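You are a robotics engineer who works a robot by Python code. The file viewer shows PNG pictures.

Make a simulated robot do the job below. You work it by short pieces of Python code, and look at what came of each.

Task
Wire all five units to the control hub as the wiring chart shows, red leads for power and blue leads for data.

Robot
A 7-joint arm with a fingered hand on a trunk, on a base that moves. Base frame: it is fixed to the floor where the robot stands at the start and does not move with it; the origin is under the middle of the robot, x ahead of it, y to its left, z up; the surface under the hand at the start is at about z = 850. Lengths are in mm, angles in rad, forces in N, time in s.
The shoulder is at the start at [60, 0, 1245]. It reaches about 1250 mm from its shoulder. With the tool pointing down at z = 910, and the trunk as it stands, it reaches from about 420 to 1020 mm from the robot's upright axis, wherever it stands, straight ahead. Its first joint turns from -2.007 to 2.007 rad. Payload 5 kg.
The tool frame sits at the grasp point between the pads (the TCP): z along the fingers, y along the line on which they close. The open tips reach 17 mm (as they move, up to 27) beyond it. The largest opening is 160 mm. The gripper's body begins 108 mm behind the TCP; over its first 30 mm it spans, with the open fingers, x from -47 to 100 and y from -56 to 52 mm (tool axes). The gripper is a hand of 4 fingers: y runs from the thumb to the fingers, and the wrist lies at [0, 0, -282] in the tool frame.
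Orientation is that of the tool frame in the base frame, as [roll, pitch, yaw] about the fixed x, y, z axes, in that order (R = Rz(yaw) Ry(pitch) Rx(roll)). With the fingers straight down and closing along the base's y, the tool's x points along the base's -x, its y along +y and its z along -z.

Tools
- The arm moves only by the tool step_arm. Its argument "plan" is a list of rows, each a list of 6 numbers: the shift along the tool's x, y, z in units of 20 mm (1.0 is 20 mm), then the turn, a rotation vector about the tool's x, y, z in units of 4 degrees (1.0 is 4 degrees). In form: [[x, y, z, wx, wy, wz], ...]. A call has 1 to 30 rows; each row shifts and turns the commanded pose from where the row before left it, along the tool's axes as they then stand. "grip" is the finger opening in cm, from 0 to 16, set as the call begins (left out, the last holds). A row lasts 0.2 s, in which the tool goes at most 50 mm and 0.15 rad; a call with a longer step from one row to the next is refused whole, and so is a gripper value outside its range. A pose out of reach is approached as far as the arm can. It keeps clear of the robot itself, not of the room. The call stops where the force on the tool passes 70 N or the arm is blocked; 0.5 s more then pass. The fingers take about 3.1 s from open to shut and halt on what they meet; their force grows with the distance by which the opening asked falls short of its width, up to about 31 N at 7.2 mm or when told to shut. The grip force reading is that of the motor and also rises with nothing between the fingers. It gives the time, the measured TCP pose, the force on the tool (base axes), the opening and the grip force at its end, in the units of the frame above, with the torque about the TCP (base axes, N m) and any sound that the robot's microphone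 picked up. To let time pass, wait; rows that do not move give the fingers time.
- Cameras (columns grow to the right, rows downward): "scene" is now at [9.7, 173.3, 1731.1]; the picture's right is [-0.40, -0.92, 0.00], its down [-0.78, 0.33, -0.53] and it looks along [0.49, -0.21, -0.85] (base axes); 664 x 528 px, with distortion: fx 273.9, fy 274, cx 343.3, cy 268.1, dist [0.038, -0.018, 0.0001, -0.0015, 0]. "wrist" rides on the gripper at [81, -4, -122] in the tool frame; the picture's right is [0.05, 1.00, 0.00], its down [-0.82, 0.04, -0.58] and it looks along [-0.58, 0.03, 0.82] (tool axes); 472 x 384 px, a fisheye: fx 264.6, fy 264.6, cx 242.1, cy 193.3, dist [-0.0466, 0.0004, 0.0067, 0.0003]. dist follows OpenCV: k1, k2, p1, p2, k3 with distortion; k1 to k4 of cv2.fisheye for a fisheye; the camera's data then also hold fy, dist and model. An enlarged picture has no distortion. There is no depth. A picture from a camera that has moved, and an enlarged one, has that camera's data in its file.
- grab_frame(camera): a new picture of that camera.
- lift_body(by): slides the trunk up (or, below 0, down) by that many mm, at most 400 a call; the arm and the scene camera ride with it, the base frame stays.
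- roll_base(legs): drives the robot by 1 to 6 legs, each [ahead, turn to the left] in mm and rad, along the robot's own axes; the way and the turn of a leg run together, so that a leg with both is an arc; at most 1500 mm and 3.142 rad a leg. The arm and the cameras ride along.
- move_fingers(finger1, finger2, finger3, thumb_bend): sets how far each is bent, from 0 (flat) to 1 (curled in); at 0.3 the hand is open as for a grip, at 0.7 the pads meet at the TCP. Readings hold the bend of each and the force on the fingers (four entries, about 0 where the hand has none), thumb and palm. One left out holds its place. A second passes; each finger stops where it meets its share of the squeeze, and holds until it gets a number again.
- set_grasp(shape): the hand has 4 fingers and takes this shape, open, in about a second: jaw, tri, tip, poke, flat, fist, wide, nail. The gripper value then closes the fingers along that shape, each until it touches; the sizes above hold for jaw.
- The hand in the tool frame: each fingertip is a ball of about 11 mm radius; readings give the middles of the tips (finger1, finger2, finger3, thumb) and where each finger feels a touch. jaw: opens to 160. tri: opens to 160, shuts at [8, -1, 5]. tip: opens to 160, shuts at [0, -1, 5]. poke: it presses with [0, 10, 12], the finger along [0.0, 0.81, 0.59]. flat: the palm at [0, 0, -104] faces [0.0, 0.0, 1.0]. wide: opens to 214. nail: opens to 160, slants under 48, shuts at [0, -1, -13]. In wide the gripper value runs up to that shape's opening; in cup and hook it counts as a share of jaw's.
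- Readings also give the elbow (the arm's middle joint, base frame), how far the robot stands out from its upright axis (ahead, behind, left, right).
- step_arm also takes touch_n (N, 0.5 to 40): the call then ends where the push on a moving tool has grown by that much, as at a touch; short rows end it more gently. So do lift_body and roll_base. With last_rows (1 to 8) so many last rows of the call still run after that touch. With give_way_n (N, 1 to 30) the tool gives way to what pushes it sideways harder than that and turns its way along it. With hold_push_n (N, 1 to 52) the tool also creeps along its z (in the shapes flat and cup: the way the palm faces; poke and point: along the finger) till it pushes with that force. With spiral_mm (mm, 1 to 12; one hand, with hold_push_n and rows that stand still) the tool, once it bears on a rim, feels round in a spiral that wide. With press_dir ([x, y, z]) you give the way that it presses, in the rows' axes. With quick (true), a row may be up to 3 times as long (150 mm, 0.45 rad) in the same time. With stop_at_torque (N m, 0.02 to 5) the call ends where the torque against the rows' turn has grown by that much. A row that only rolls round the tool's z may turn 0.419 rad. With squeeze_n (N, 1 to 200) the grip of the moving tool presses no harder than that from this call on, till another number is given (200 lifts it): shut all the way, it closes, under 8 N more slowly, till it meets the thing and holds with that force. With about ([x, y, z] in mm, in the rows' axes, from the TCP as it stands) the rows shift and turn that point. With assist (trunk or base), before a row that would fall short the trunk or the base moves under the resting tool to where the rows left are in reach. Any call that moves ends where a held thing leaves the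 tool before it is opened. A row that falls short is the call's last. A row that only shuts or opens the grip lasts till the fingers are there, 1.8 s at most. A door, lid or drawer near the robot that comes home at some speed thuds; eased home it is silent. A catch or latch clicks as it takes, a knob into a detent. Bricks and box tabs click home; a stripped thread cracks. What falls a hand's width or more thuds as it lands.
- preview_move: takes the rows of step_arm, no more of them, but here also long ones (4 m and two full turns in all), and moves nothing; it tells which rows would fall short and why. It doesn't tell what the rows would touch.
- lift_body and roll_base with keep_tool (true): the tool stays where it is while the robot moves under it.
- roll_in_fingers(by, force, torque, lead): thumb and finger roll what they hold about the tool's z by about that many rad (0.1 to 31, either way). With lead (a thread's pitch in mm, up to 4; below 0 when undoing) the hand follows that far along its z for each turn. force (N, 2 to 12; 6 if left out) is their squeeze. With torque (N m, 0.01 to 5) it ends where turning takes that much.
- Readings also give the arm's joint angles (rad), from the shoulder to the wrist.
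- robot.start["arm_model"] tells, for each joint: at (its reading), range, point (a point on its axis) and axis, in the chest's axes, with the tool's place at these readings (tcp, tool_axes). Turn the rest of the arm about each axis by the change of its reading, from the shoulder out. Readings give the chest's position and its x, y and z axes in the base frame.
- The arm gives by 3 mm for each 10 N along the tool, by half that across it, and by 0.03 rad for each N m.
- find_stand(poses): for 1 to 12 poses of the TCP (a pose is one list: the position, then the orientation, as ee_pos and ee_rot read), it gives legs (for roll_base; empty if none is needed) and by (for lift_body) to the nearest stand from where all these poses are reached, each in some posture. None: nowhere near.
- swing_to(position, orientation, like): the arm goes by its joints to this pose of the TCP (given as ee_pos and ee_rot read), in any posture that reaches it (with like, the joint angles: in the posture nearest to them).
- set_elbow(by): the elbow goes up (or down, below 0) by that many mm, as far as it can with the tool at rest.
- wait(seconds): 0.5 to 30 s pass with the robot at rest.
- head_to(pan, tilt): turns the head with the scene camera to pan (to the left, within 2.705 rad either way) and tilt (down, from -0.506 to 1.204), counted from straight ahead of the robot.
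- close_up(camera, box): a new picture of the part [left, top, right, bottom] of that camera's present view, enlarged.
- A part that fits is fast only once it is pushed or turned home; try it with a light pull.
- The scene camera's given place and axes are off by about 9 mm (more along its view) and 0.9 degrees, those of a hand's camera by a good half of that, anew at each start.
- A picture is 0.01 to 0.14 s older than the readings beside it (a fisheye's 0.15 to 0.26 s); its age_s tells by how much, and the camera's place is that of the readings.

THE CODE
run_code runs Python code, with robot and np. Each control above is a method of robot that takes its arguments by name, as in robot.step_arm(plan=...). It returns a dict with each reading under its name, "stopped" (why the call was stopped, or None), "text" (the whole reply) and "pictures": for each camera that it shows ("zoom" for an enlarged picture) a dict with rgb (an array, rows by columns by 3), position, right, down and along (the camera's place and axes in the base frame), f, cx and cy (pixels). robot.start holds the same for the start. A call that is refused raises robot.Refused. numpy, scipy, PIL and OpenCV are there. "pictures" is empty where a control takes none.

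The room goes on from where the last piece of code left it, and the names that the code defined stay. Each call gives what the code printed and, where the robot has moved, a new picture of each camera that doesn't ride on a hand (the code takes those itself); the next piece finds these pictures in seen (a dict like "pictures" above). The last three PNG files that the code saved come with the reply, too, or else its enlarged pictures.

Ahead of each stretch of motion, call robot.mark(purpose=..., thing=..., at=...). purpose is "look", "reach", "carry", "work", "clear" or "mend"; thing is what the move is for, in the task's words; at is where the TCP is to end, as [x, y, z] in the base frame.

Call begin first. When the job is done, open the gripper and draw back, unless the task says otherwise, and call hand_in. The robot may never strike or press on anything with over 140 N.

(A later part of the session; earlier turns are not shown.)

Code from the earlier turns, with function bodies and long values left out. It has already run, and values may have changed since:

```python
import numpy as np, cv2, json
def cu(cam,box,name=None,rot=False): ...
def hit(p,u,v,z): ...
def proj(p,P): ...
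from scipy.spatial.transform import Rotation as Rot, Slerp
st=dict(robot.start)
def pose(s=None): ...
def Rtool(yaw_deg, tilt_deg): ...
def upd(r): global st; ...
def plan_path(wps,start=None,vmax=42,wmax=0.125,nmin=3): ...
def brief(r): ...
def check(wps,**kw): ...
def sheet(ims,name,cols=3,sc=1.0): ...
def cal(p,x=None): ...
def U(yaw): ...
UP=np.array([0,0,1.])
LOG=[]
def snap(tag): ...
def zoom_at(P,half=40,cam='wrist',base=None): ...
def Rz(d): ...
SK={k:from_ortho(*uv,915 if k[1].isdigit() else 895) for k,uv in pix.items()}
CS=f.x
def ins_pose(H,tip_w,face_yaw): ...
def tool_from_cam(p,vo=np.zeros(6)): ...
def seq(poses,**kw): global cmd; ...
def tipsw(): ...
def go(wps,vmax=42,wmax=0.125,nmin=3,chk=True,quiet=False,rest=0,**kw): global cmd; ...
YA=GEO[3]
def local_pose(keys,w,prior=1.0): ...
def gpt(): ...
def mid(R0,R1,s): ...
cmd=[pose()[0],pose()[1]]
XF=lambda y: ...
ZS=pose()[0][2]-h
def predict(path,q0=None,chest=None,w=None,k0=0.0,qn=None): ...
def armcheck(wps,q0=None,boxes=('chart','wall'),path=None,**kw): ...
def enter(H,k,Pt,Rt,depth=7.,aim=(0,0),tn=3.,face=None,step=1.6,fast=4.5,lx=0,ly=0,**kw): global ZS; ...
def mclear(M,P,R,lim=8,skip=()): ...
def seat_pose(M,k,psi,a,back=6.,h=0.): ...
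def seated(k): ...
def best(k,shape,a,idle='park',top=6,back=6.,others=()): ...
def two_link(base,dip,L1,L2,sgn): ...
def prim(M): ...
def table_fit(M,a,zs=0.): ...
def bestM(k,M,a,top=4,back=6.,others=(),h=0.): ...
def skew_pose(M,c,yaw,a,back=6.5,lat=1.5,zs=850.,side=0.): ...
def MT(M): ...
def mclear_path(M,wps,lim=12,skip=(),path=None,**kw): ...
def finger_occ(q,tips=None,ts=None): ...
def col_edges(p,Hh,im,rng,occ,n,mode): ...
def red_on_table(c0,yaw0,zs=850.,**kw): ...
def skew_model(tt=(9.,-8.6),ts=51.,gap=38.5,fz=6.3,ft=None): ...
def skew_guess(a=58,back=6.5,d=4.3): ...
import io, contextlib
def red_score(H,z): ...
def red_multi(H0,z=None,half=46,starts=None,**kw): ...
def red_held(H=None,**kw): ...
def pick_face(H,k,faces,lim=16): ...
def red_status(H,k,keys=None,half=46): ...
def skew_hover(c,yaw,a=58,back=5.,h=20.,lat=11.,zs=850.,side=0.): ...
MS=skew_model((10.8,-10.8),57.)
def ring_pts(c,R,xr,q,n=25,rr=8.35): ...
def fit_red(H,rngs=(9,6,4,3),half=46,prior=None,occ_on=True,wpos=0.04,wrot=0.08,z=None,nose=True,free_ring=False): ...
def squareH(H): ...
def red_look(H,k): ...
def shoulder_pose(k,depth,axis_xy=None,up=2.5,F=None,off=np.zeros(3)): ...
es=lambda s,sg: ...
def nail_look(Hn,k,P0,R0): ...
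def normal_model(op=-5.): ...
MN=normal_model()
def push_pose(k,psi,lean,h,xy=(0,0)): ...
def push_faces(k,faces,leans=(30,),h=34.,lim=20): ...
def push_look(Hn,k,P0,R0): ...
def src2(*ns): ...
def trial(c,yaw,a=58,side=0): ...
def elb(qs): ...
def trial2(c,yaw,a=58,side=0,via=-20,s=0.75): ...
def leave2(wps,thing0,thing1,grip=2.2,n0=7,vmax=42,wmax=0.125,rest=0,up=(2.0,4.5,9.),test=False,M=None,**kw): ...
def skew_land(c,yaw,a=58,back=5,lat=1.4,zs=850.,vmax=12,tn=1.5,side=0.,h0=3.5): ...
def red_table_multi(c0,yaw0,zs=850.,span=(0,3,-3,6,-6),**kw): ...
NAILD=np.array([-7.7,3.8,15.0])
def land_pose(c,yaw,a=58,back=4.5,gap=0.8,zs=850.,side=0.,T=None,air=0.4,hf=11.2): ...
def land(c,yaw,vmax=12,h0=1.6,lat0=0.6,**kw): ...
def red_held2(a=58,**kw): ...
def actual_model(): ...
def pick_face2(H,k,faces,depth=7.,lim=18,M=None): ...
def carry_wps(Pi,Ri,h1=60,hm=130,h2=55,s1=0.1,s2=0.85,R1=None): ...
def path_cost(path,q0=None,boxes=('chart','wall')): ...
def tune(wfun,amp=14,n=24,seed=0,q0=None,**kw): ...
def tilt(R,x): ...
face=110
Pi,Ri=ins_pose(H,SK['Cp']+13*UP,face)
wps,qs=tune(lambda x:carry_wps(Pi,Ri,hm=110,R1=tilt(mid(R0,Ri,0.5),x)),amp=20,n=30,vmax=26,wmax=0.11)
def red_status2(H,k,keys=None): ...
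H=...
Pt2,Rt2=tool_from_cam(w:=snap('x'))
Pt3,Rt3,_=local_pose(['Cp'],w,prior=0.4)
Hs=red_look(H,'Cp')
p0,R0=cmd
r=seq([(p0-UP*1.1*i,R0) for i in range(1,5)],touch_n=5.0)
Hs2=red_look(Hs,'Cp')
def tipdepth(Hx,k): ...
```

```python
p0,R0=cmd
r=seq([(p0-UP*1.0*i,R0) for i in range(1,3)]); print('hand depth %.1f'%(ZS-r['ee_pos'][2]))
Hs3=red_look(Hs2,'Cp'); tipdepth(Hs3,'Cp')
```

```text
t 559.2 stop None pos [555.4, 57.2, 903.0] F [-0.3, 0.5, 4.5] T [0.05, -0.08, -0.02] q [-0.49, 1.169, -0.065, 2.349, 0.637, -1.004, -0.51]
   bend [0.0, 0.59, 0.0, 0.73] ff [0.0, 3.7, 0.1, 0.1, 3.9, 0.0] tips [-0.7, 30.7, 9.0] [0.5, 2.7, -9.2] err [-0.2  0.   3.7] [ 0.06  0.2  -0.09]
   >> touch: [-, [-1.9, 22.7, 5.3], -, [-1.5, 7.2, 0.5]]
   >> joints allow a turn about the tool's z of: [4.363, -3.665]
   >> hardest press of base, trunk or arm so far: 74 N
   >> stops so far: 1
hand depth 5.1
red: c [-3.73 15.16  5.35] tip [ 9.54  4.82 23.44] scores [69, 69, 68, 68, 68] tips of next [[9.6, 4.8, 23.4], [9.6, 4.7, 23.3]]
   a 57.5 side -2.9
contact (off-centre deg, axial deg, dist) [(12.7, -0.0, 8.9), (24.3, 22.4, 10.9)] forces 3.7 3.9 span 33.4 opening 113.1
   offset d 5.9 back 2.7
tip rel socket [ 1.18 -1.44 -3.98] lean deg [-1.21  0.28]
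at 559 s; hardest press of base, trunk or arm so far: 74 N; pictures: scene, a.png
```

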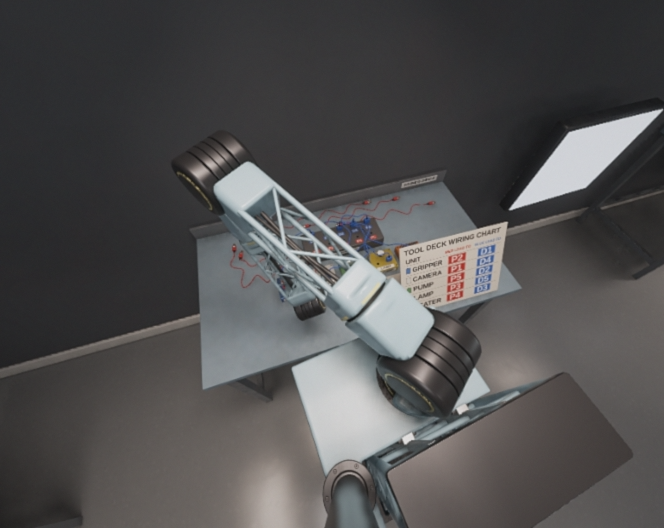

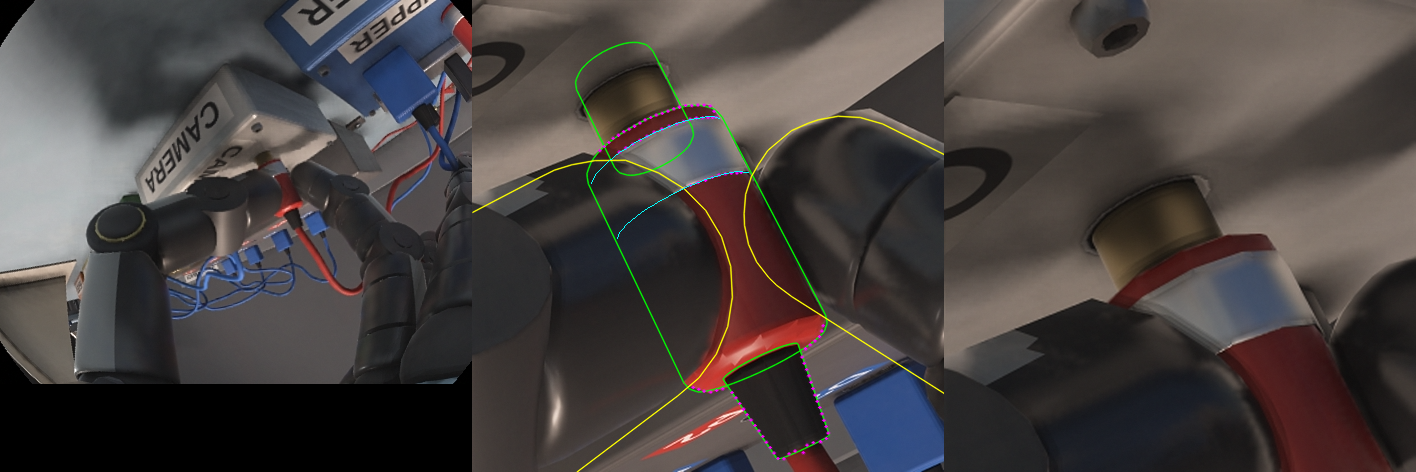

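```python
def release_rise(Hs,k,unload=2.5,rise=30.):
    P0,R0=pose(); t=np.array(st['fingertips']); e=R0@(t[3]-t[1]); e[2]=0; e/=np.linalg.norm(e)   # toward the thumb
    p0,Rc=cmd; r=seq([(p0+UP*unload+1.0*e,Rc)])
    r=upd(robot.move_fingers(finger2=min(0.52,st['bend'][1]-0.055))); brief(r)
    p1=cmd[0].copy(); r=seq([(p1+3.0*e+UP*1.5,Rc),(p1+4.5*e+UP*8,Rc),(p1+4.5*e+UP*19,Rc),(p1+3.0*e+UP*rise,Rc)])
    return P0,R0
P0s,R0s=release_rise(Hs3,'Cp')
w=snap('x'); sheet([w,zoom_at(SK['Cp']+16*UP,40,base=cal(w))],'a.png',2)
```

```text
t 560.0 stop None pos [555.1, 56.7, 903.3] F [0.6, 1.3, 1.0] T [-0.02, -0.05, -0.01] q [-0.489, 1.168, -0.065, 2.353, 0.634, -1.004, -0.51]
   bend [0.0, 0.59, 0.0, 0.73] ff [0.0, 3.4, 0.0, 0.1, 2.4, 0.1] tips [-0.7, 30.7, 9.0] [-0.3, 1.0, -8.8] err [ 0.47 -0.25  1.5 ] [ 0.02  0.33 -0.18]
   >> touch: [-, [-1.4, 23.7, 6.3], -, [-3.2, 10.3, -2.2]]
   >> joints allow a turn about the tool's z of: [4.363, -3.665]
   >> hardest press of base, trunk or arm so far: 74 N
   >> stops so far: 1
t 561.2 stop None pos [554.0, 56.4, 902.4] F [0.22, 0.08, 0.54] T [-0.01, 0.0, -0.03] q [-0.489, 1.169, -0.066, 2.351, 0.634, -1.002, -0.511]
   bend [0.0, 0.52, 0.0, 0.73] ff [0.0, 0.1, 0.1, 0.1, 0.0, 0.1] tips [0.1, 45.6, 6.8] [-0.1, 1.7, -8.1] err [-0.63 -0.55  0.6 ] [-0.03  0.47 -0.16]
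   >> hardest press of base, trunk or arm so far: 74 N
   >> stops so far: 1
t 562.4 stop None pos [551.9, 56.7, 933.7] F [-1.0, -0.4, 0.4] T [0.02, -0.02, 0.03] q [-0.496, 1.1, -0.072, 2.402, 0.639, -0.983, -0.524]
   bend [0.0, 0.52, 0.0, 0.73] ff [0.0, 0.1, 0.0, 0.0, 0.0, 0.0] tips [0.1, 45.6, 6.8] [-0.1, 1.7, -8.1] err [0.17 0.51 1.9 ] [-0.03  0.47 -0.05]
   >> joints allow a turn about the tool's z of: [4.712, -3.84]
   >> hardest press of base, trunk or arm so far: 74 N
   >> stops so far: 1
at 562 s; hardest press of base, trunk or arm so far: 74 N; pictures: scene, a.png
```

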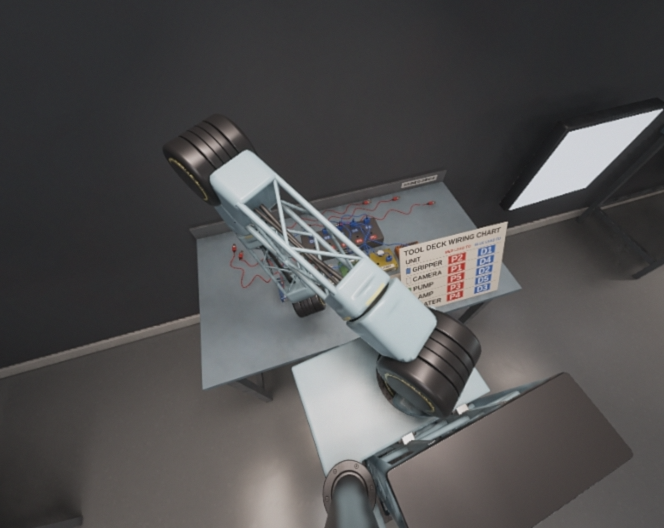

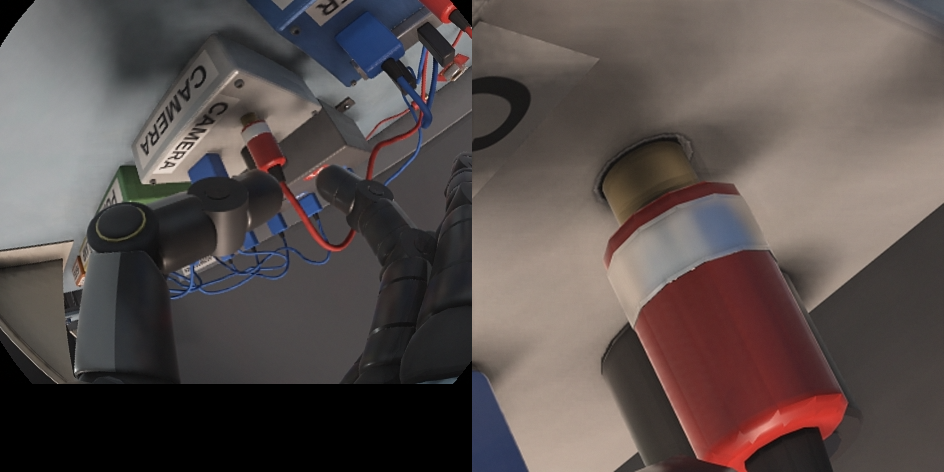

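```python
def stand_fit(Hn,k,P0,R0,show=True):
    w=snap('x'); P,R=pose(); cw=P0+R0@Hn['c']; Hs=dict(kind='red',R=R.T@R0@Hn['R'],c=R.T@(cw-P))
    with contextlib.redirect_stdout(io.StringIO()):
        Hn=red_multi(Hs,nose=False,starts=((0,0,0),(0,-6,0),(0,6,0),(0,0,6),(0,0,-6),(2,0,0),(-2,0,0),(2,0,-6),(-2,0,6),(2,0,6),(-2,0,-6)))
    Rf=Hn['R']; top=P+R@(Hn['c']-14*Rf[:,0]); ax=R@Rf[:,0]; mouth=top+ax*(SK[k][2]-top[2])/ax[2]; g=P+R@gpt()
    # slide along the line of sight till the axis passes the socket
    los=top-np.array(cal(w)['position']); los/=np.linalg.norm(los); lh=los[:2]-ax[:2]*los[2]/ax[2]; s=-((mouth-SK[k])[:2]@lh)/(lh@lh)
    print('score %.0f'%(Hn['inl']-red_score(Hn,Hn['z'])/12),'mouth',(mouth-SK[k])[:2].round(1),'top',(top-SK[k]).round(1),'top if on socket',(top+s*los-SK[k]).round(1),'tips mid',(g-SK[k]).round(1),'lean',np.degrees(-ax[:2]).round(1))
    Hn['top']=top; Hn['top2']=top+s*los; Hn['mouth']=mouth; Hn['P']=P; Hn['Rw']=R
    if show: sheet([w,Hn['im']],'a.png',2)
    return Hn
Hn=stand_fit(Hs3,'Cp',P0s,R0s)
def convert(Hn,k,psi,n=6,h=21.,lean=30):
    top=(Hn['top']+Hn['top2'])/2-SK[k]; Pp,Rp=push_pose(k,psi,lean,top[2]+h,top[:2]*1.3); off=pose()[0]-cmd[0]
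    p0,Rc=cmd; g0=gpt(); G0=p0+Rc@g0; G1=Pp+Rp@MN['G']-off*0.5; poses=[]
    for i in range(1,n+1):
        s=i/n; sf=min(1,i/(n-1.0)); R=mid(Rc,Rp,s); poses.append((G0+(G1-G0)*min(1,s*1.5)-R@(g0+(MN['G']-g0)*sf),R))
    print('turn per row %.2f'%(Rot.from_matrix(Rc.T@Rp).magnitude()/n)); return poses
poses=convert(Hn,'Cp',110); print(mclear(MT(MN),*poses[-1],lim=20)); armcheck(None,path=poses); print((pose()[0]+pose()[1]@gpt())-SK['Cp'])
```

```text
score 113 mouth [ 0.5 -0.6] top [ 2.3 -2.3 38. ] top if on socket [ 1.7 -1.9 38.3] tips mid [-0.6  7.9 57.6] lean [ 2.6 -2.7]
turn per row 0.09
{}
arm axis distances {} end q [-0.6   0.97 -0.23  2.13  1.91 -0.36 -1.81] elbow [ 423.  237. 1643.]
[-0.64  7.88 57.64]
at 562 s; hardest press of base, trunk or arm so far: 74 N; pictures: a.png
```

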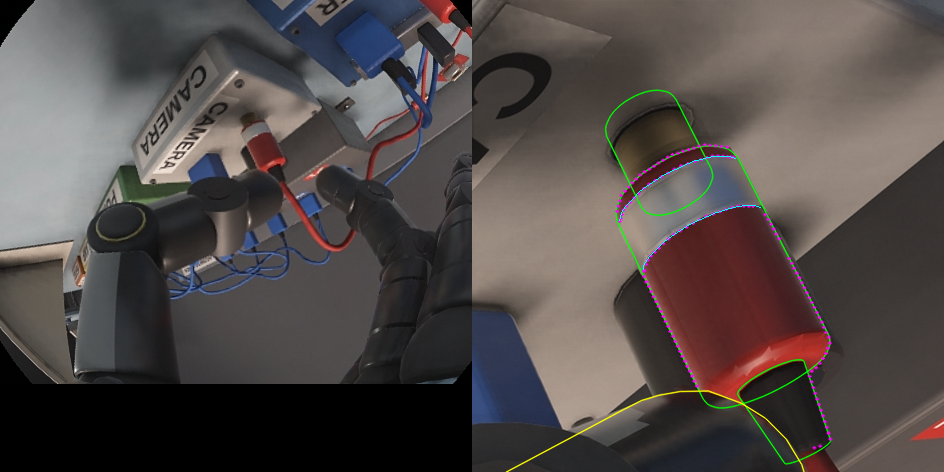

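```python
robot.mark(purpose='work',thing='red plug into the CAMERA power socket',at=[float(v) for v in push_pose('Cp',110,30,33)[0]])
Hn['top']=Hn['top']-[0,0,2]; Hn['top2']=Hn['top2']-[0,0,2]
poses=convert(Hn,'Cp',110,h=20.)
r=seq(poses+[poses[-1]]*2,grip=2.3)
Hn=stand_fit(Hn,'Cp',Hn['P']-[0,0,2],Hn['Rw'])
```

```text
turn per row 0.09
t 564.6 stop None pos [573.7, 61.8, 947.7] F [-0.19, 0.09, 0.04] T [-0.01, 0.02, 0.0] q [-0.604, 0.97, -0.23, 2.124, 1.93, -0.351, -1.822]
   bend [0.02, 0.64, 0.02, 0.64] ff [0.0, 0.0, 0.0, 0.1, 0.0, 0.1] tips [0.0, 22.1, 5.9] [-0.2, -24.1, 4.3] err [0.91 0.33 1.39] [-0.06  0.27 -0.15]
   >> joints allow a turn about the tool's z of: [5.585, -1.222]
   >> hardest press of base, trunk or arm so far: 74 N
   >> stops so far: 1
score 94 mouth [ 2.3 -4. ] top [ 4.4 -6.7 33.2] top if on socket [ 2.7 -2.7 36.2] tips mid [ 4.3 -2.7 56.3] lean [ 3.6 -4.6]
at 565 s; hardest press of base, trunk or arm so far: 74 N; pictures: scene, a.png
```

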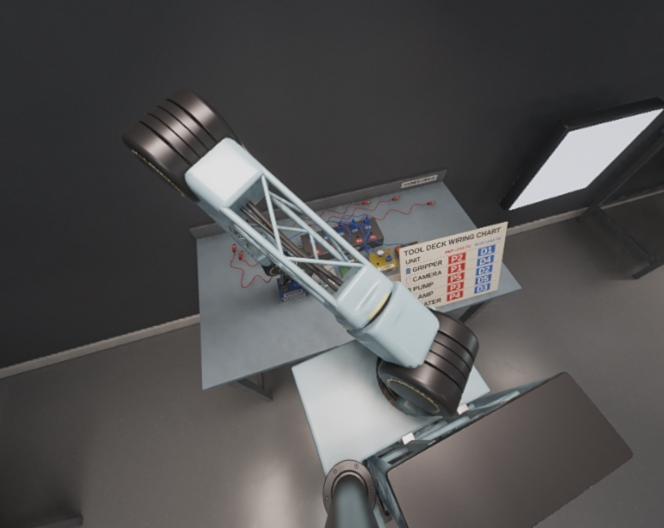

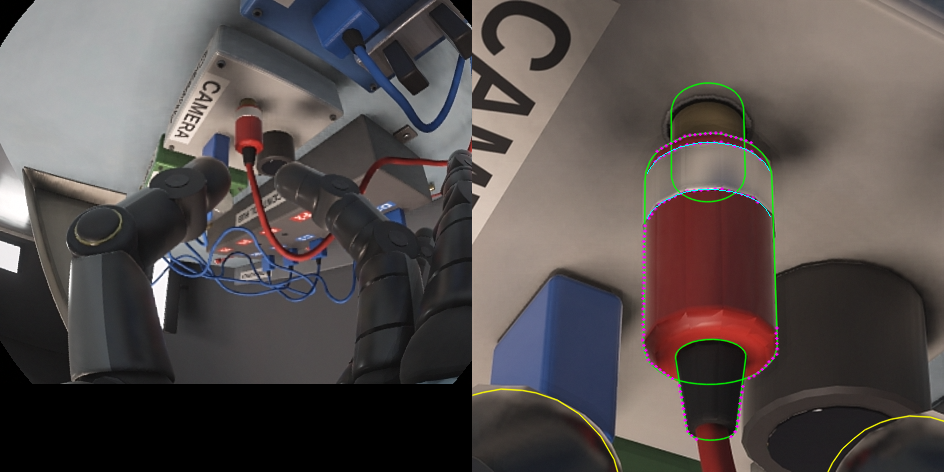

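```python
def shoulder_push(Hn,k,psi,end_h=31.5,bias=0.8,tn=18,grip=0.75):
    P,R=pose(); p0,R0=cmd[0].copy(),cmd[1]; g=P+R@gpt()-SK[k]; top=Hn['top2']-SK[k]; ul=U(psi+90); m=(Hn['mouth']-SK[k])@ul*ul
    a=top*[1,1,0]+bias*U(psi); b=m*[1,1,0]+bias*U(psi); hc=top[2]+7.5; pts=[]
    n1=max(2,int(np.ceil((g[2]-hc-1)/4.0)))
    for i in range(1,n1+1): s=min(1,i/max(1,n1-1)); pts.append(g*[1,1,0]+(a-g*[1,1,0])*s+UP*(g[2]+(hc+1-g[2])*i/n1))
    n2=int(np.ceil((hc+1-end_h)/1.8))
    for i in range(1,n2+1): s=min(1,max(0,(i-1)/4)); pts.append(a+(b-a)*s+UP*(hc+1+(end_h-hc-1)*i/n2))
    r=seq([(p0+q-g,R0) for q in pts],grip=grip,touch_n=tn); P,R=pose(); print('tips mid',(P+R@gpt()-SK[k]).round(1))
    if st.get('touch') and st['touch'][1] is not None and st['touch'][3] is not None: print('contacts',[(P+R@np.array(st['touch'][i])-SK[k]).round(1) for i in (1,3)])
    w=snap('pushed '+k); sheet([w,zoom_at(SK[k]+18*UP,46,base=cal(w)),zoom_at(SK[k]+3*UP,24,base=cal(w))],'a.png',3); return r
r=shoulder_push(Hn,'Cp',110)
```

```text
t 567.3 stop None pos [569.9, 65.0, 925.3] F [1.0, 0.3, 7.3] T [-0.06, -0.06, 0.02] q [-0.63, 1.019, -0.244, 2.108, 1.895, -0.328, -1.754]
   bend [0.1, 0.7, 0.1, 0.68] ff [0.0, 6.2, 0.1, 0.1, 4.6, 0.0] tips [-0.2, 12.7, 3.7] [-0.1, -14.9, 3.8] err [ 0.9  -0.17  3.8 ] [-0.1   0.05 -0.1 ]
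   >> touch: [-, [1.9, 4.9, 9.4], -, [1.0, -5.4, 8.3]]
   >> joints allow a turn about the tool's z of: [5.585, -1.222]
   >> heard: snap
   >> hardest press of base, trunk or arm so far: 74 N
   >> stops so far: 1
tips mid [ 0.2  1.1 35.1]
contacts [array([ 5.4,  1.8, 29.2]), array([-4.2, -1.9, 30.6])]
at 567 s; hardest press of base, trunk or arm so far: 74 N; pictures: scene, a.png
```

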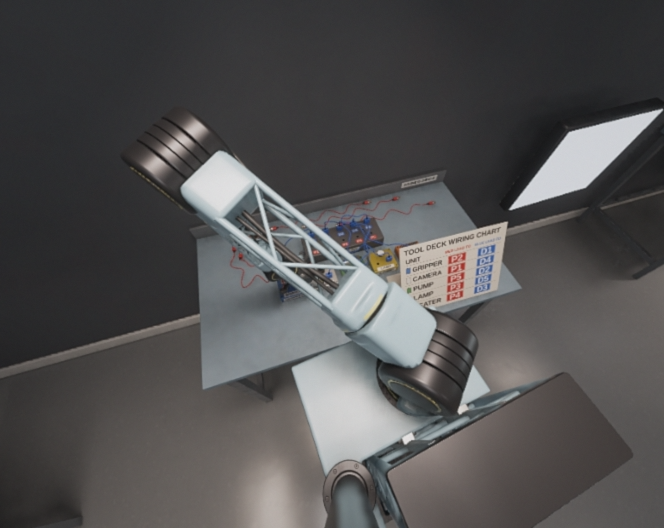

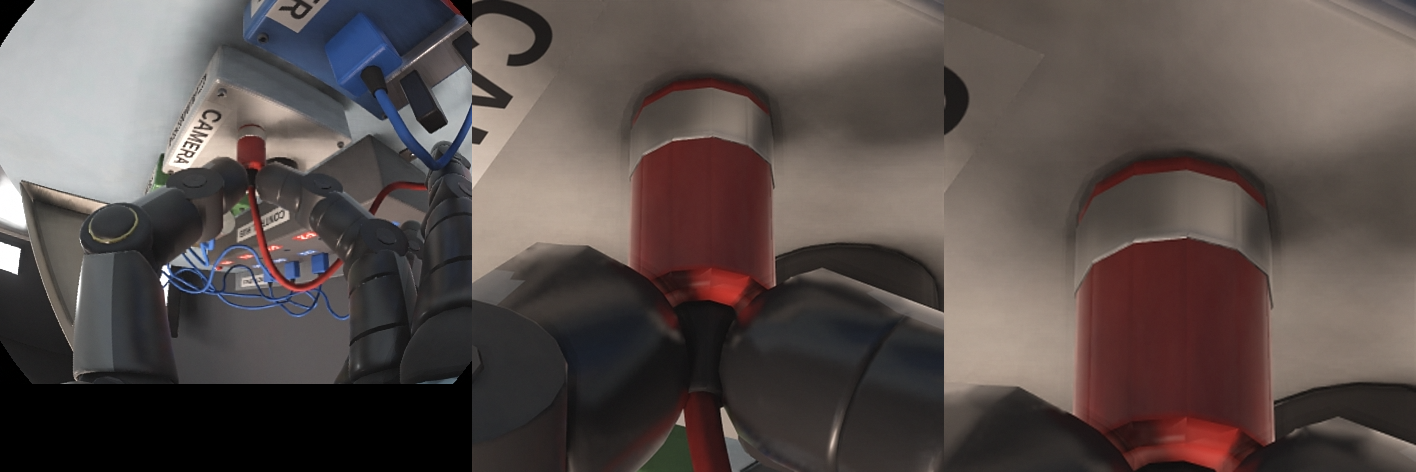

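```python
seated('Cp')
S=cal(robot.grab_frame(camera='scene')['pictures']['scene'],CS)
for n,c in dict(R1f=(900,350,858),R2f=(822,274,858),board=(927,245,852)).items(): print(n,proj(S,c)[0].round())
z2=cu('scene',[205,225,305,305]); sheet([z2],'a.png',1)
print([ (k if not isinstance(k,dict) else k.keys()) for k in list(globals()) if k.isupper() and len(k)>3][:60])
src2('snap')
```

```text
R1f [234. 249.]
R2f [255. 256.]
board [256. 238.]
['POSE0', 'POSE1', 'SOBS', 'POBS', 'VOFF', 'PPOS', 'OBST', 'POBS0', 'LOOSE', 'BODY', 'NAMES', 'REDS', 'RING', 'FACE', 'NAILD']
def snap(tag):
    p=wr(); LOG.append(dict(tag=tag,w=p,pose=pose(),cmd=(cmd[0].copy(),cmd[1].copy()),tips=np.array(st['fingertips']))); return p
at 567 s; hardest press of base, trunk or arm so far: 74 N; pictures: a.png
```

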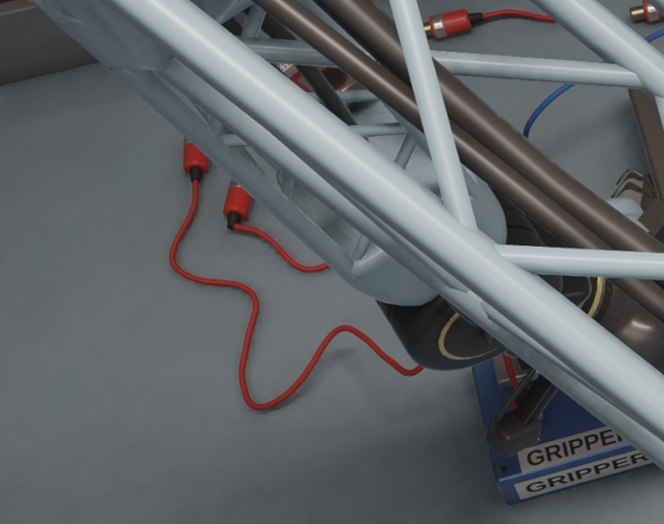

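```python
z=cal(cu('scene',[225,238,255,266]),CS); sheet([z],'a.png',1)
zc=cal(z2,CS)
for n,p in dict(R2boot=(231,226),R2rear=(235,214),R2front=(243,186),R1boot=(196,181),R1rear=(196,168),R1mid=(196,148)).items(): print(n,hit(zc,p,858.4))
for p in [(245,226),(270,240),(300,268),(330,266)]: print(hit(zc,p,852))
for p in [(172,255),(200,280),(250,290),(243,380),(262,407),(345,328),(410,372)]: print('R1',hit(zc,p,852))
```

```text
Traceback (most recent call last):
  File "code341", line 3, in <module>
    for n,p in dict(R2boot=(231,226),R2rear=(235,214),R2front=(243,186),R1boot=(196,181),R1rear=(196,168),R1mid=(196,148)).items(): print(n,hit(zc,p,858.4))
                                                                                                                                            ~~~^^^^^^^^^^^^
TypeError: hit() missing 1 required positional argument: 'z'
at 567 s; hardest press of base, trunk or arm so far: 74 N; pictures: a.png
```

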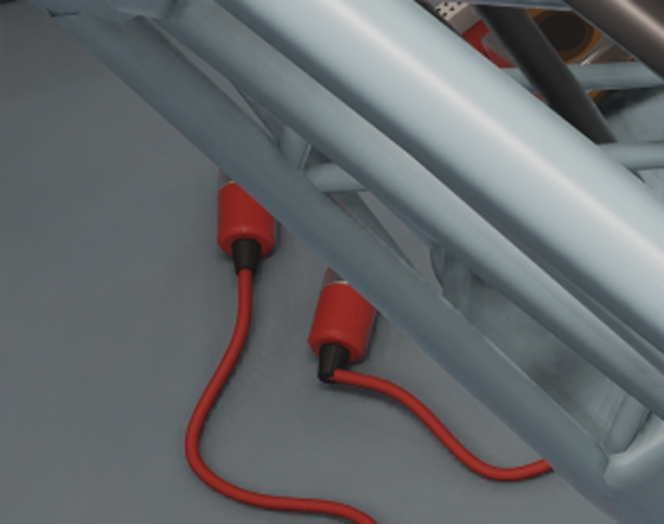

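```python
for n,p in dict(R2boot=(327,376),R2rear=(335,347),R2ring=(350,287),R1boot=(246,269),R1rear=(246,241),R1ring=(246,186)).items(): print(n,hit(z,*p,858.4))
for p in [(245,226),(270,240),(300,268),(330,266)]: print(hit(zc,*p,852))
for p in [(172,255),(200,280),(250,290),(243,380),(262,407),(345,328),(410,372)]: print('R1',hit(zc,*p,852))
```

```text
R2boot [829.03 341.07 858.4 ]
R2rear [838.52 336.54 858.4 ]
R2ring [858.64 327.47 858.4 ]
R1boot [878.38 355.22 858.4 ]
R1rear [888.9  353.02 858.4 ]
R1ring [909.83 348.63 858.4 ]
[830.6  333.04 852.  ]
[811.94 319.75 852.  ]
[780.8  306.15 852.  ]
[773.98 286.9  852.  ]
R1 [827.37 384.56 852.  ]
R1 [799.18 371.12 852.  ]
R1 [777.24 341.58 852.  ]
R1 [709.85 361.46 852.  ]
R1 [684.79 354.52 852.  ]
R1 [721.4  289.77 852.  ]
R1 [670.75 258.79 852.  ]
at 567 s; hardest press of base, trunk or arm so far: 74 N; pictures: none, as the robot has not moved
```

```python
cR=np.array([851.2,330.7,858.4]); yR=-24.5
Ph,Rh,Pg=skew_hover(cR,yR,58,h=32,lat=4.)
P0,R0=pose(); R0=cmd[1]
def leave_wps(P0,R0,Ph,Rh,psi,x=(0,0),zm=1060,h2=55):
    return [(P0+UP*40+U(psi)*8,R0),(P0*[1,1,0]+UP*(zm-25)+0.12*(Ph-P0)*[1,1,0]+U(psi)*15,mid(R0,Rh,0.12)),((P0+Ph)/2*[1,1,0]+UP*zm,tilt(mid(R0,Rh,0.5),x)),(Ph+UP*h2+0.08*(P0-Ph)*[1,1,0],mid(R0,Rh,0.93)),(Ph,Rh)]
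wps,qs=tune(lambda x:leave_wps(P0,R0,Ph,Rh,110,x),amp=20,n=20)
path,qs=leave2(wps,'','',test=True); print(mclear(MT(MS),*land_pose(cR,yR,T=(0,10.3,-10.5)),lim=30))
print([round(float(q[5]),1) for q in qs],[round(float(q[4]),1) for q in qs])
```

```text
cost 5.60 x [-18.9 -15. ] end q [-0.86  1.76 -0.64  0.55  2.72 -1.18  0.25] arm dist 305 plain cost 6.16
28 every row is in reach
arm axis distances {} end q [-0.86  1.76 -0.64  0.55  2.72 -1.18  0.25] elbow [ 392.  352. 1263.]
   min|q6| 0.32 elbow z min 1262 {'f2/plugCp': (-5.2, '1/28'), 'thumb/plugCp': (-3.7, '1/28'), 'f2/bootCp': (-2.4, '1/28'), 'thumb/bootCp': (-1.3, '1/28')}
{'f2/table': 0.1, 'f3/table': 2.0, 'thumb/table': 1.5, 'palm/table': 17.2}
[-0.3, -0.3, -0.3, -0.4, -0.4, -0.4, -0.4, -0.4, -0.4, -0.5, -0.5, -0.6, -0.6, -0.7, -0.8, -0.9, -0.9, -0.9, -0.9, -0.9, -0.9, -0.9, -0.9, -0.9, -0.9, -1.0, -1.1, -1.2] [1.9, 1.9, 1.9, 1.9, 2.0, 2.0, 2.0, 2.0, 2.0, 2.1, 2.1, 2.1, 2.2, 2.2, 2.3, 2.3, 2.4, 2.4, 2.4, 2.5, 2.5, 2.5, 2.6, 2.6, 2.6, 2.7, 2.7, 2.7]
at 567 s; hardest press of base, trunk or arm so far: 74 N; pictures: scene
```

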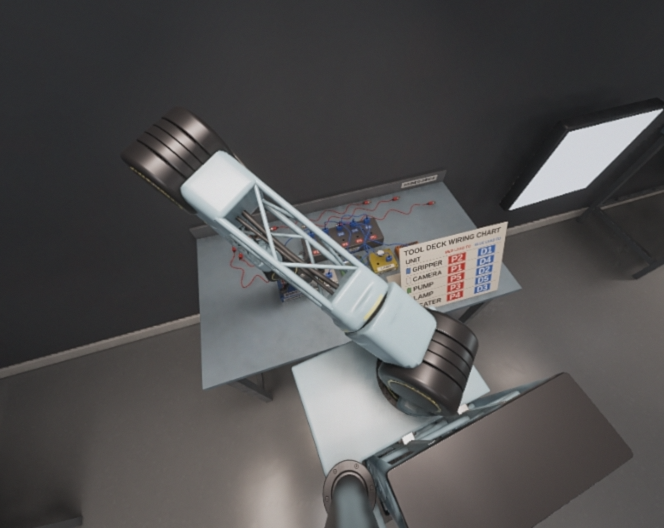

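```python
Pl,Rl=land_pose(cR,yR,T=(0,10.3,-10.5))
wps,qs=tune(lambda x:leave_wps(P0,R0,Ph,Rh,110,x),amp=20,n=1)
print(check(wps+[(Pl,Rl)])); q=predict(plan_path(wps+[(Pl,Rl)])); print(q[-1].round(2))
c1f=np.array([902.6,350.1,858.4]); Pl1,Rl1=land_pose(c1f,-11.8,T=(0,10.3,-10.5))
print(check(wps+[(Pl1,Rl1)])); q=predict(plan_path(wps+[(Pl1,Rl1)])); print(q[-1].round(2))
for dz in (-60,-120,-180):
    ch=np.array(st['chest position'])+[0,0,dz]
    pth=plan_path(wps+[(Pl,Rl)]); q=predict([(p-[0,0,dz]*np.array(min(1,(i+1)/20)),R) for i,(p,R) in enumerate(pth)]); 
    pth=plan_path(wps+[(Pl1,Rl1)]); q1=predict([(p-[0,0,dz]*np.array(min(1,(i+1)/20)),R) for i,(p,R) in enumerate(pth)]); print(dz,q[-1].round(2),q1[-1].round(2))
print(robot.find_stand(poses=[list(map(float,np.r_[Pl,Rot.from_matrix(Rl).as_euler('xyz')])),list(map(float,np.r_[Pl1,Rot.from_matrix(Rl1).as_euler('xyz')]))])['text'][:300])
```

```text
cost 6.16 x [0. 0.] end q [-0.88  1.77 -0.69  0.55  2.78 -1.17  0.23] arm dist 305 plain cost 6.16
every row is in reach
[-0.85  1.82 -0.69  0.48  2.79 -1.19  0.27]
every row is in reach
[-0.85  1.82 -0.72  0.52  2.73 -0.98  0.2 ]
-60 [-0.91  1.68 -0.67  0.72  2.77 -1.1   0.27] [-0.91  1.68 -0.7   0.74  2.69 -0.9   0.2 ]
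-120 [-0.95  1.56 -0.65  0.86  2.73 -1.07  0.25] [-0.94  1.56 -0.68  0.88  2.65 -0.87  0.19]
-180 [-0.96  1.45 -0.64  0.95  2.69 -1.06  0.24] [-0.96  1.45 -0.66  0.97  2.6  -0.86  0.17]
legs: [[0.0, 0.785], [212.1, 0.0], [0.0, -0.785]]
by: 0.0
at 567 s; hardest press of base, trunk or arm so far: 74 N; pictures: scene
```

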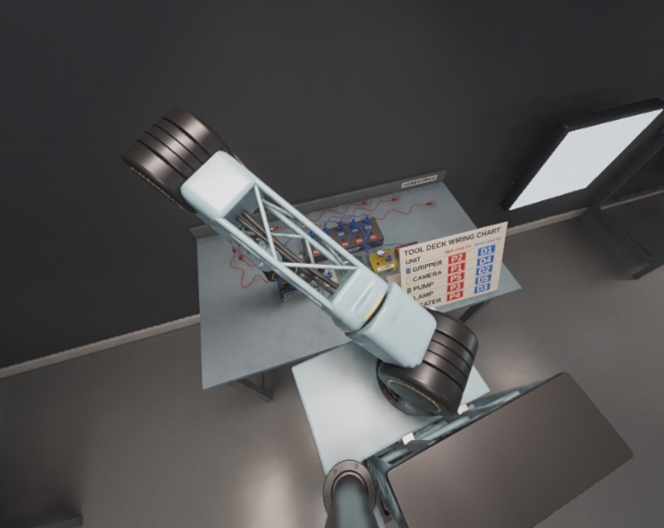

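```python
wps=leave_wps(P0,R0,Ph,Rh,110,(-12,-10))
r=leave2(wps,'red plug in the CAMERA power socket','second red lead, far plug',at=Pl)
if not r['stopped']:
    r=upd(robot.move_fingers(finger1=0,finger3=0,thumb_bend=0.82,finger2=0.485)); brief(r)
    w=snap('x'); c1,y1,Hq=red_table_multi(cR,yR); sheet([w,Hq['im']],'a.png',2)
```

```text
t 569.3 stop None pos [597.8, 110.6, 1030.3] F [0.6, 0.5, 0.7] T [-0.02, 0.01, 0.0] q [-0.646, 0.799, -0.213, 2.14, 2.063, -0.419, -1.695]
   bend [0.02, 0.65, 0.04, 0.65] ff [0.0, 0.1, 0.0, 0.0, 0.0, 0.0] tips [0.0, 21.1, 5.6] [0.0, -23.9, 3.9] err [-0.15  0.15  1.82] [-0.04  0.53 -0.19]
   >> joints allow a turn about the tool's z of: [5.411, -1.396]
   >> hardest press of base, trunk or arm so far: 74 N
   >> stops so far: 1
t 574.0 stop None pos [871.1, 357.2, 886.8] F [-0.4, -0.1, 0.4] T [-0.01, 0.01, 0.03] q [-0.801, 1.744, -0.41, 0.52, 2.475, -1.236, 0.295]
   bend [0.02, 0.65, 0.04, 0.65] ff [0.0, 0.1, 0.0, 0.0, 0.0, 0.1] tips [0.0, 21.1, 5.6] [0.0, -23.9, 3.9] err [-0.48 -0.67  0.16] [ 0.03  0.57 -0.6 ]
   >> joints allow a turn about the tool's z of: [2.793, -3.316]
   >> hardest press of base, trunk or arm so far: 74 N
   >> stops so far: 1
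t 575.2 stop None pos [871.2, 357.0, 886.6] F [-0.25, 0.07, -0.01] T [0.0, -0.03, 0.0] q [-0.805, 1.74, -0.412, 0.531, 2.473, -1.229, 0.297]
   bend [0.01, 0.48, 0.0, 0.82] ff [0.0, 0.0, 0.1, 0.0, 0.1, 0.0] tips [0.0, 54.0, 6.9] [0.6, 9.6, -10.5] err [-0.38 -0.87 -0.04] [-0.02  0.59 -0.41]
   >> hardest press of base, trunk or arm so far: 74 N
   >> stops so far: 1
[(65, [849.3, 328.3, 859.2], np.float64(-26.2)), (65, [849.3, 328.3, 859.2], np.float64(-26.2)), (65, [849.3, 328.3, 859.2], np.float64(-26.3)), (65, [849.3, 328.3, 859.2], np.float64(-26.3))]
at 575 s; hardest press of base, trunk or arm so far: 74 N; pictures: scene, a.png
```

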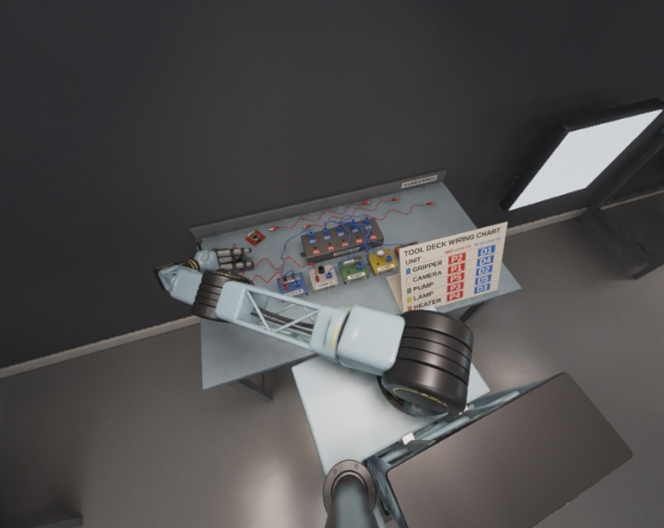

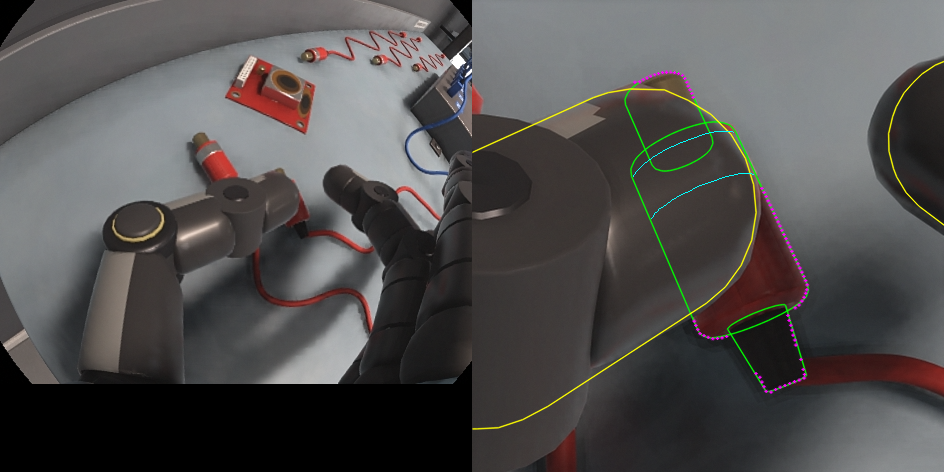

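```python
for i,L in list(enumerate(LOG))[-52:]:
    P,R=L['pose']; t=L['tips']; Tw=(R@t.T).T+P
    print(i,L['tag'],P.round(0),'F',t[1][1:],'T',t[3][1:],'span %.1f'%np.linalg.norm(t[1]-t[3]),'z',(Tw[[1,3],2]-850).round(1))
```

```text
157 over hub [ 627. -290. 1103.] F [28.1  5.8] T [-30.1   4.2] span 58.2 z [247.3 249. ]
158 lying [425. 412. 894.] F [22.8  6.7] T [-25.8   3.6] span 48.7 z [44.3 39.8]
159 landed [428. 411. 868.] F [22.8  6.7] T [-25.8   3.6] span 48.7 z [18.3 13.3]
160 closed [428. 411. 868.] F [15.8  5. ] T [-18.    4.1] span 33.8 z [18.  14.4]
161 lifted [428. 410. 884.] F [8.5 6.5] T [-12.3   3.6] span 21.0 z [33.5 30.9]
162 skew [428. 409. 884.] F [19.8  8.2] T [-2.4 -1. ] span 24.0 z [32.7 34.6]
163 skew [428. 409. 884.] F [24.8  7.9] T [-2.  -1.8] span 28.5 z [34.  34.8]
164 skew hover [416. 390. 881.] F [48.3  6.1] T [ 2.5 -4.4] span 47.0 z [35.3 33.3]
165 skew hover [416. 390. 881.] F [49.5  6.2] T [ 9.  -8.6] span 43.1 z [35.5 37. ]
166 landed [411. 386. 858.] F [49.5  6.2] T [ 7.3 -7.2] span 44.3 z [14.4 12.7]
167 closed [412. 385. 858.] F [42.3  7.1] T [ 9.4 -8.3] span 36.3 z [12.5 13.2]
168 lifted [416. 381. 882.] F [41.1  7.7] T [10.  -8.7] span 35.2 z [36.1 39.1]
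169 ins Gp [434. 358. 917.] F [36.1  8. ] T [ 9.5 -9.1] span 31.6 z [68.4 74.9]
170 hover [416. 343. 876.] F [55.1  5.9] T [ 11.1 -11.2] span 47.2 z [33.8 34.5]
171 landed [414. 353. 856.] F [55.1  5.9] T [ 6.9 -8.8] span 50.4 z [16.3 12.2]
172 closed [411. 353. 856.] F [39.5  9. ] T [10.  -8.9] span 34.5 z [11.  12.2]
173 lifted [410. 355. 866.] F [39.5  9. ] T [10.  -8.9] span 34.5 z [21.  22.4]
174 ins Gp [569. 178. 919.] F [38.9  9.1] T [10.  -8.9] span 34.1 z [79.5 80.4]
175 in Gp [570. 180. 901.] F [38.9  9.1] T [10.  -8.9] span 34.1 z [62.  61.6]
176 in Gp [569. 178. 897.] F [38.9  9.1] T [10.  -8.9] span 34.1 z [58.5 58.1]
177 in Gp [569. 177. 890.] F [40.   8.6] T [ 10.8 -10.9] span 35.1 z [52.7 52.3]
178 x [569. 178. 890.] F [45.6  9. ] T [ 9.6 -9.8] span 40.6 z [54.6 50.8]
179 x [574. 179. 918.] F [35.6  5.6] T [ 8.9 -9.9] span 30.9 z [80.8 79.2]
180 x [575. 176. 921.] F [35.9  6.6] T [ 9.9 -9.8] span 30.8 z [83.  82.7]
181 x [573. 180. 909.] F [37.9  8.1] T [ 13.6 -14.4] span 33.1 z [71. 75.]
182 x [574. 178. 933.] F [36.2  5.9] T [ 10.1 -10. ] span 30.6 z [96.  94.5]
183 x [587. 197. 945.] F [18.2  6.6] T [-21.3   4.3] span 39.6 z [88.9 91. ]
184 x [587. 197. 945.] F [18.2  6.6] T [-21.3   4.3] span 39.6 z [88.9 91. ]
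185 pushed Gp [586. 196. 924.] F [11.3  6. ] T [-14.    4.4] span 25.4 z [69.1 70.6]
186 x [586. 196. 924.] F [11.3  6. ] T [-14.    4.4] span 25.4 z [69.1 70.6]
187 x [361. 455. 888.] F [54.5  6.9] T [  9.6 -11.8] span 48.6 z [47.1 46.1]
188 x [367. 464. 858.] F [54.5  6.9] T [ 4.4 -8.9] span 52.5 z [16.9 13.4]
189 x [370. 466. 858.] F [38.6  8.9] T [ 5.5 -7.3] span 36.9 z [10.8 12.6]
190 x [368. 466. 877.] F [36.6  8.7] T [ 2.8 -5.1] span 36.5 z [29.3 30.2]
191 x [368. 466. 877.] F [38.2  8.6] T [10.4 -9.7] span 33.3 z [29.8 34.2]
192 x [368. 466. 877.] F [38.2  8.6] T [10.4 -9.7] span 33.3 z [29.8 34.2]
193 x [368. 466. 877.] F [38.2  8.6] T [ 3.8 -4.6] span 36.9 z [29.8 29.7]
194 x [368. 466. 877.] F [38.2  8.6] T [ 3.8 -4.6] span 36.9 z [29.8 29.7]
195 x [368. 466. 877.] F [53.7  5.5] T [10.2 -9.8] span 46.1 z [33.9 33.6]
196 x [363. 463. 858.] F [54.2  7.4] T [ 10.5 -10.6] span 47.3 z [13.2 14.9]
197 x [363. 464. 859.] F [40.1  8.8] T [ 7.6 -6.7] span 36.0 z [11.4 13.2]
198 x [363. 464. 865.] F [31.6  8.3] T [ 2.6 -8. ] span 33.3 z [16.4 19.4]
199 ins Cp [553.  54. 921.] F [30.7  9. ] T [ 1.4 -7.7] span 33.7 z [77.1 77.4]
200 x [553.  54. 921.] F [30.7  9. ] T [ 1.4 -7.7] span 33.7 z [77.1 77.4]
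201 in Cp [556.  57. 906.] F [30.7  9. ] T [ 0.9 -9.4] span 35.0 z [62.8 63. ]
202 in Cp [556.  58. 903.] F [30.7  9. ] T [ 0.9 -9.4] span 35.0 z [59.9 60.1]
203 in Cp [555.  57. 903.] F [30.7  9. ] T [ 2.7 -9.2] span 33.4 z [60.2 60.5]
204 x [552.  57. 934.] F [45.6  6.8] T [ 1.7 -8.1] span 46.4 z [98.2 90.3]
205 x [552.  57. 934.] F [45.6  6.8] T [ 1.7 -8.1] span 46.4 z [98.2 90.3]
206 x [574.  62. 948.] F [22.1  5.9] T [-24.1   4.3] span 46.2 z [92.5 94.2]
207 pushed Cp [570.  65. 925.] F [12.7  3.7] T [-14.9   3.8] span 27.6 z [72.2 72.1]
208 x [871. 357. 887.] F [54.   6.9] T [  9.6 -10.5] span 47.7 z [45.7 44.4]
at 575 s; hardest press of base, trunk or arm so far: 74 N; pictures: none, as the robot has not moved
```

```python
def land_pose(c,yaw,a=58,back=4.5,gap=0.8,zs=850.,side=0.,T=(0,10.3,-9.7),F=(0,39.8,8.9),air=0.2,hf=11.3):
    T=np.array(T,float); F=np.array(F,float); Q=MS['Q']; best_=None
    for ro in np.arange(-8,8,0.1):
        R=Rot.from_rotvec(np.radians(ro)*U(yaw+side)).as_matrix()@Rtool(yaw+side,a)@Q.T
        z0=air-min((R@(T+NAILD))[2],(R@T)[2]-12.2); err=abs((R@F)[2]+z0-hf)
        if best_ is None or err<best_[0]: best_=(err,R,z0,ro)
    _,R,z0,ro=best_; ht=(R@T)[2]+z0-8.4; latT=np.sqrt((20.3+gap)**2-ht**2)
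    Tw=np.array(c)*[1,1,0]-(back+latT*np.tan(np.radians(side)))*U(yaw)+latT*U(yaw+90); P=Tw-(R@T)*[1,1,0]+UP*(zs+z0)
    return P,R
def land(c,yaw,vmax=12,h0=2.0,lat0=0.8,**kw):
    P,R=pose(); off=P-cmd[0]; dRo=cmd[1]@R.T; Pg,Rg=land_pose(c,yaw,**kw); Rc=Rot.from_rotvec(0.7*Rot.from_matrix(dRo).as_rotvec()).as_matrix()@Rg
    print('clearance',mclear(MT(MS),Pg,Rg,lim=10)); ul=U(yaw+90); hgt=P[2]-Pg[2]; T=np.array([0,10.3,-9.7]); F=np.array([0,39.8,8.9])
    wps=[(Pg-off+(h0+min(9,hgt*0.45))*UP+3*ul,Rc),(Pg-off+h0*UP+lat0*ul,Rc)] if hgt>12 else [(Pg-off+h0*UP+lat0*ul,Rc)]
    r=seq(plan_path(wps,vmax=vmax,nmin=3))
    if r['stopped']: return None
    P,R=pose(); e=(Pg+Rg@T)-(P+R@T); e[:2]*=0.7
    r=seq([(cmd[0]+e*0.6,cmd[1]),(cmd[0]+e,cmd[1])]); P,R=pose()
    print('nail over table %.1f'%((P+R@(T+NAILD))[2]-kw.get('zs',850.)),'closed finger z %.1f'%((P+R@F)[2]-kw.get('zs',850.)),'tips z',(tipsw()[:,2]-850).round(1))
    return r
def land_look(c,yaw,**kw):
    w=snap('landed'); c4,y4,Hq=red_on_table(c,yaw,**kw); sheet([w,Hq['im']],'a.png',2)
    for i in (1,3): d=tipsw()[i]-c4; print(i,'along %.1f lat %.1f up %.1f'%(d@U(y4),d@U(y4+90),d[2]))
    return c4,y4
c1=np.array([849.6,328.4,858.4]); y1=-26.
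r=land(c1,y1); c4,y4=land_look(c1,y1)
```

```text
clearance {'f2/table': 2.2, 'f3/table': 7.2, 'thumb/table': 1.3}
t 577.2 stop None pos [867.3, 350.3, 856.9] F [-0.2, 1.1, 1.4] T [0.01, -0.03, 0.01] q [-0.709, 1.824, -0.086, 0.379, 2.126, -1.346, 0.321]
   bend [0.0, 0.48, 0.0, 0.82] ff [0.0, 0.1, 0.1, 0.1, 0.0, 0.0] tips [0.0, 53.8, 6.2] [-0.2, 11.6, -11.7] err [-0.26  0.36 -0.94] [0.23 0.44 0.05]
   >> joints allow a turn about the tool's z of: [0.0, -3.316]
   >> hardest press of base, trunk or arm so far: 74 N
   >> stops so far: 1
t 577.8 stop None pos [868.1, 349.1, 856.4] F [0.2, 0.1, 2.5] T [0.03, -0.02, 0.0] q [-0.71, 1.82, -0.087, 0.389, 2.126, -1.342, 0.326]
   bend [0.0, 0.48, 0.0, 0.82] ff [0.0, 0.1, 0.0, 0.0, 0.0, 0.0] tips [0.0, 53.8, 6.2] [-0.2, 11.6, -11.7] err [ 0.86  0.46 -0.33] [0.23 0.44 0.05]
   >> joints allow a turn about the tool's z of: [0.0, -3.316]
   >> hardest press of base, trunk or arm so far: 74 N
   >> stops so far: 1
nail over table 0.8 closed finger z 11.8 tips z [68.9 16.4 19.4 14.6]
red: c [-2.31 25.94  5.73] tip [10.83 16.41 24.35] axis [ 0.53 -0.39  0.75] med 0.38 [61, 41, 22] [15, 23] ring 
   lying at [850.95 328.74 857.97] yaw -25.0 pitch 0.0
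1 along -9.2 lat -25.0 up 8.4
3 along -6.5 lat 20.7 up 6.6
at 578 s; hardest press of base, trunk or arm so far: 74 N; pictures: scene, a.png
```

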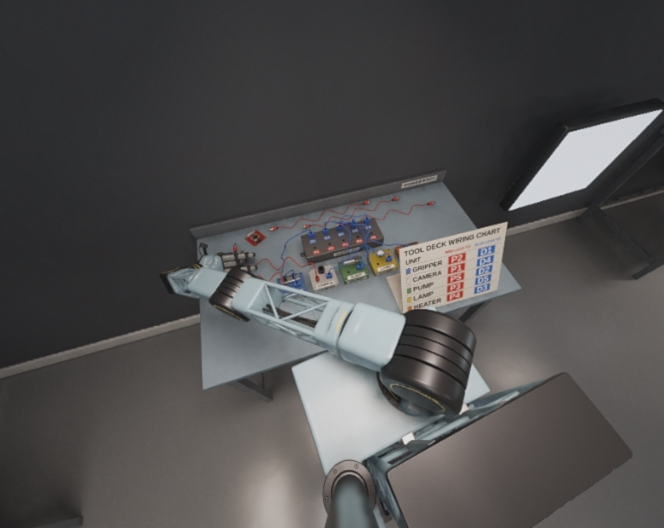

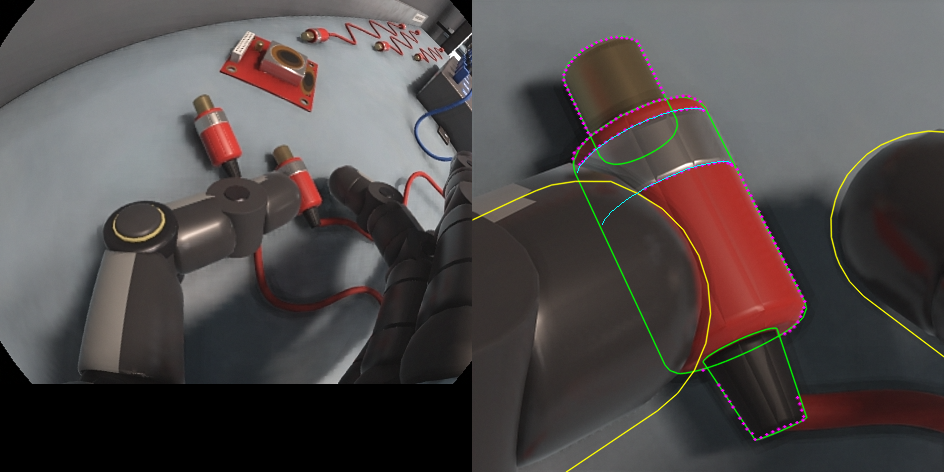

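```python
r=upd(robot.move_fingers(finger2=0.67,thumb_bend=0.825)); brief(r)
w=snap('closed'); H=red_held2(); sheet([w,H['im']],'a.png',2); print(tipsw()[:,2]-850)
```

```text
t 579.2 stop None pos [866.1, 349.1, 858.3] F [-0.64, 0.51, 4.0] T [-0.05, 0.09, -0.02] q [-0.71, 1.817, -0.086, 0.394, 2.126, -1.344, 0.325]
   bend [0.0, 0.56, 0.0, 0.79] ff [0.1, 5.4, 0.1, 0.0, 5.9, 0.1] tips [-0.4, 38.1, 9.6] [-0.5, 8.8, -6.9] err [-1.14  0.46  1.57] [0.19 0.71 0.04]
   >> touch: [-, [-2.7, 30.6, 7.7], -, [-2.1, 16.0, -1.0]]
   >> hardest press of base, trunk or arm so far: 74 N
   >> stops so far: 1
score 9 c [-1.52 20.96  9.1 ] tip [11.57 12.72 28.36] a 58.0 side 2.7
contact (off-centre deg, axial deg, dist) [(21.9, -1.4, 8.1), (13.7, 8.2, 9.4)] forces 5.4 5.9 span 33.6 opening 106.4
   offset d 5.2 back 6.3
[71.28 12.71 21.85 13.32]
at 581 s; hardest press of base, trunk or arm so far: 74 N; pictures: scene, a.png
```

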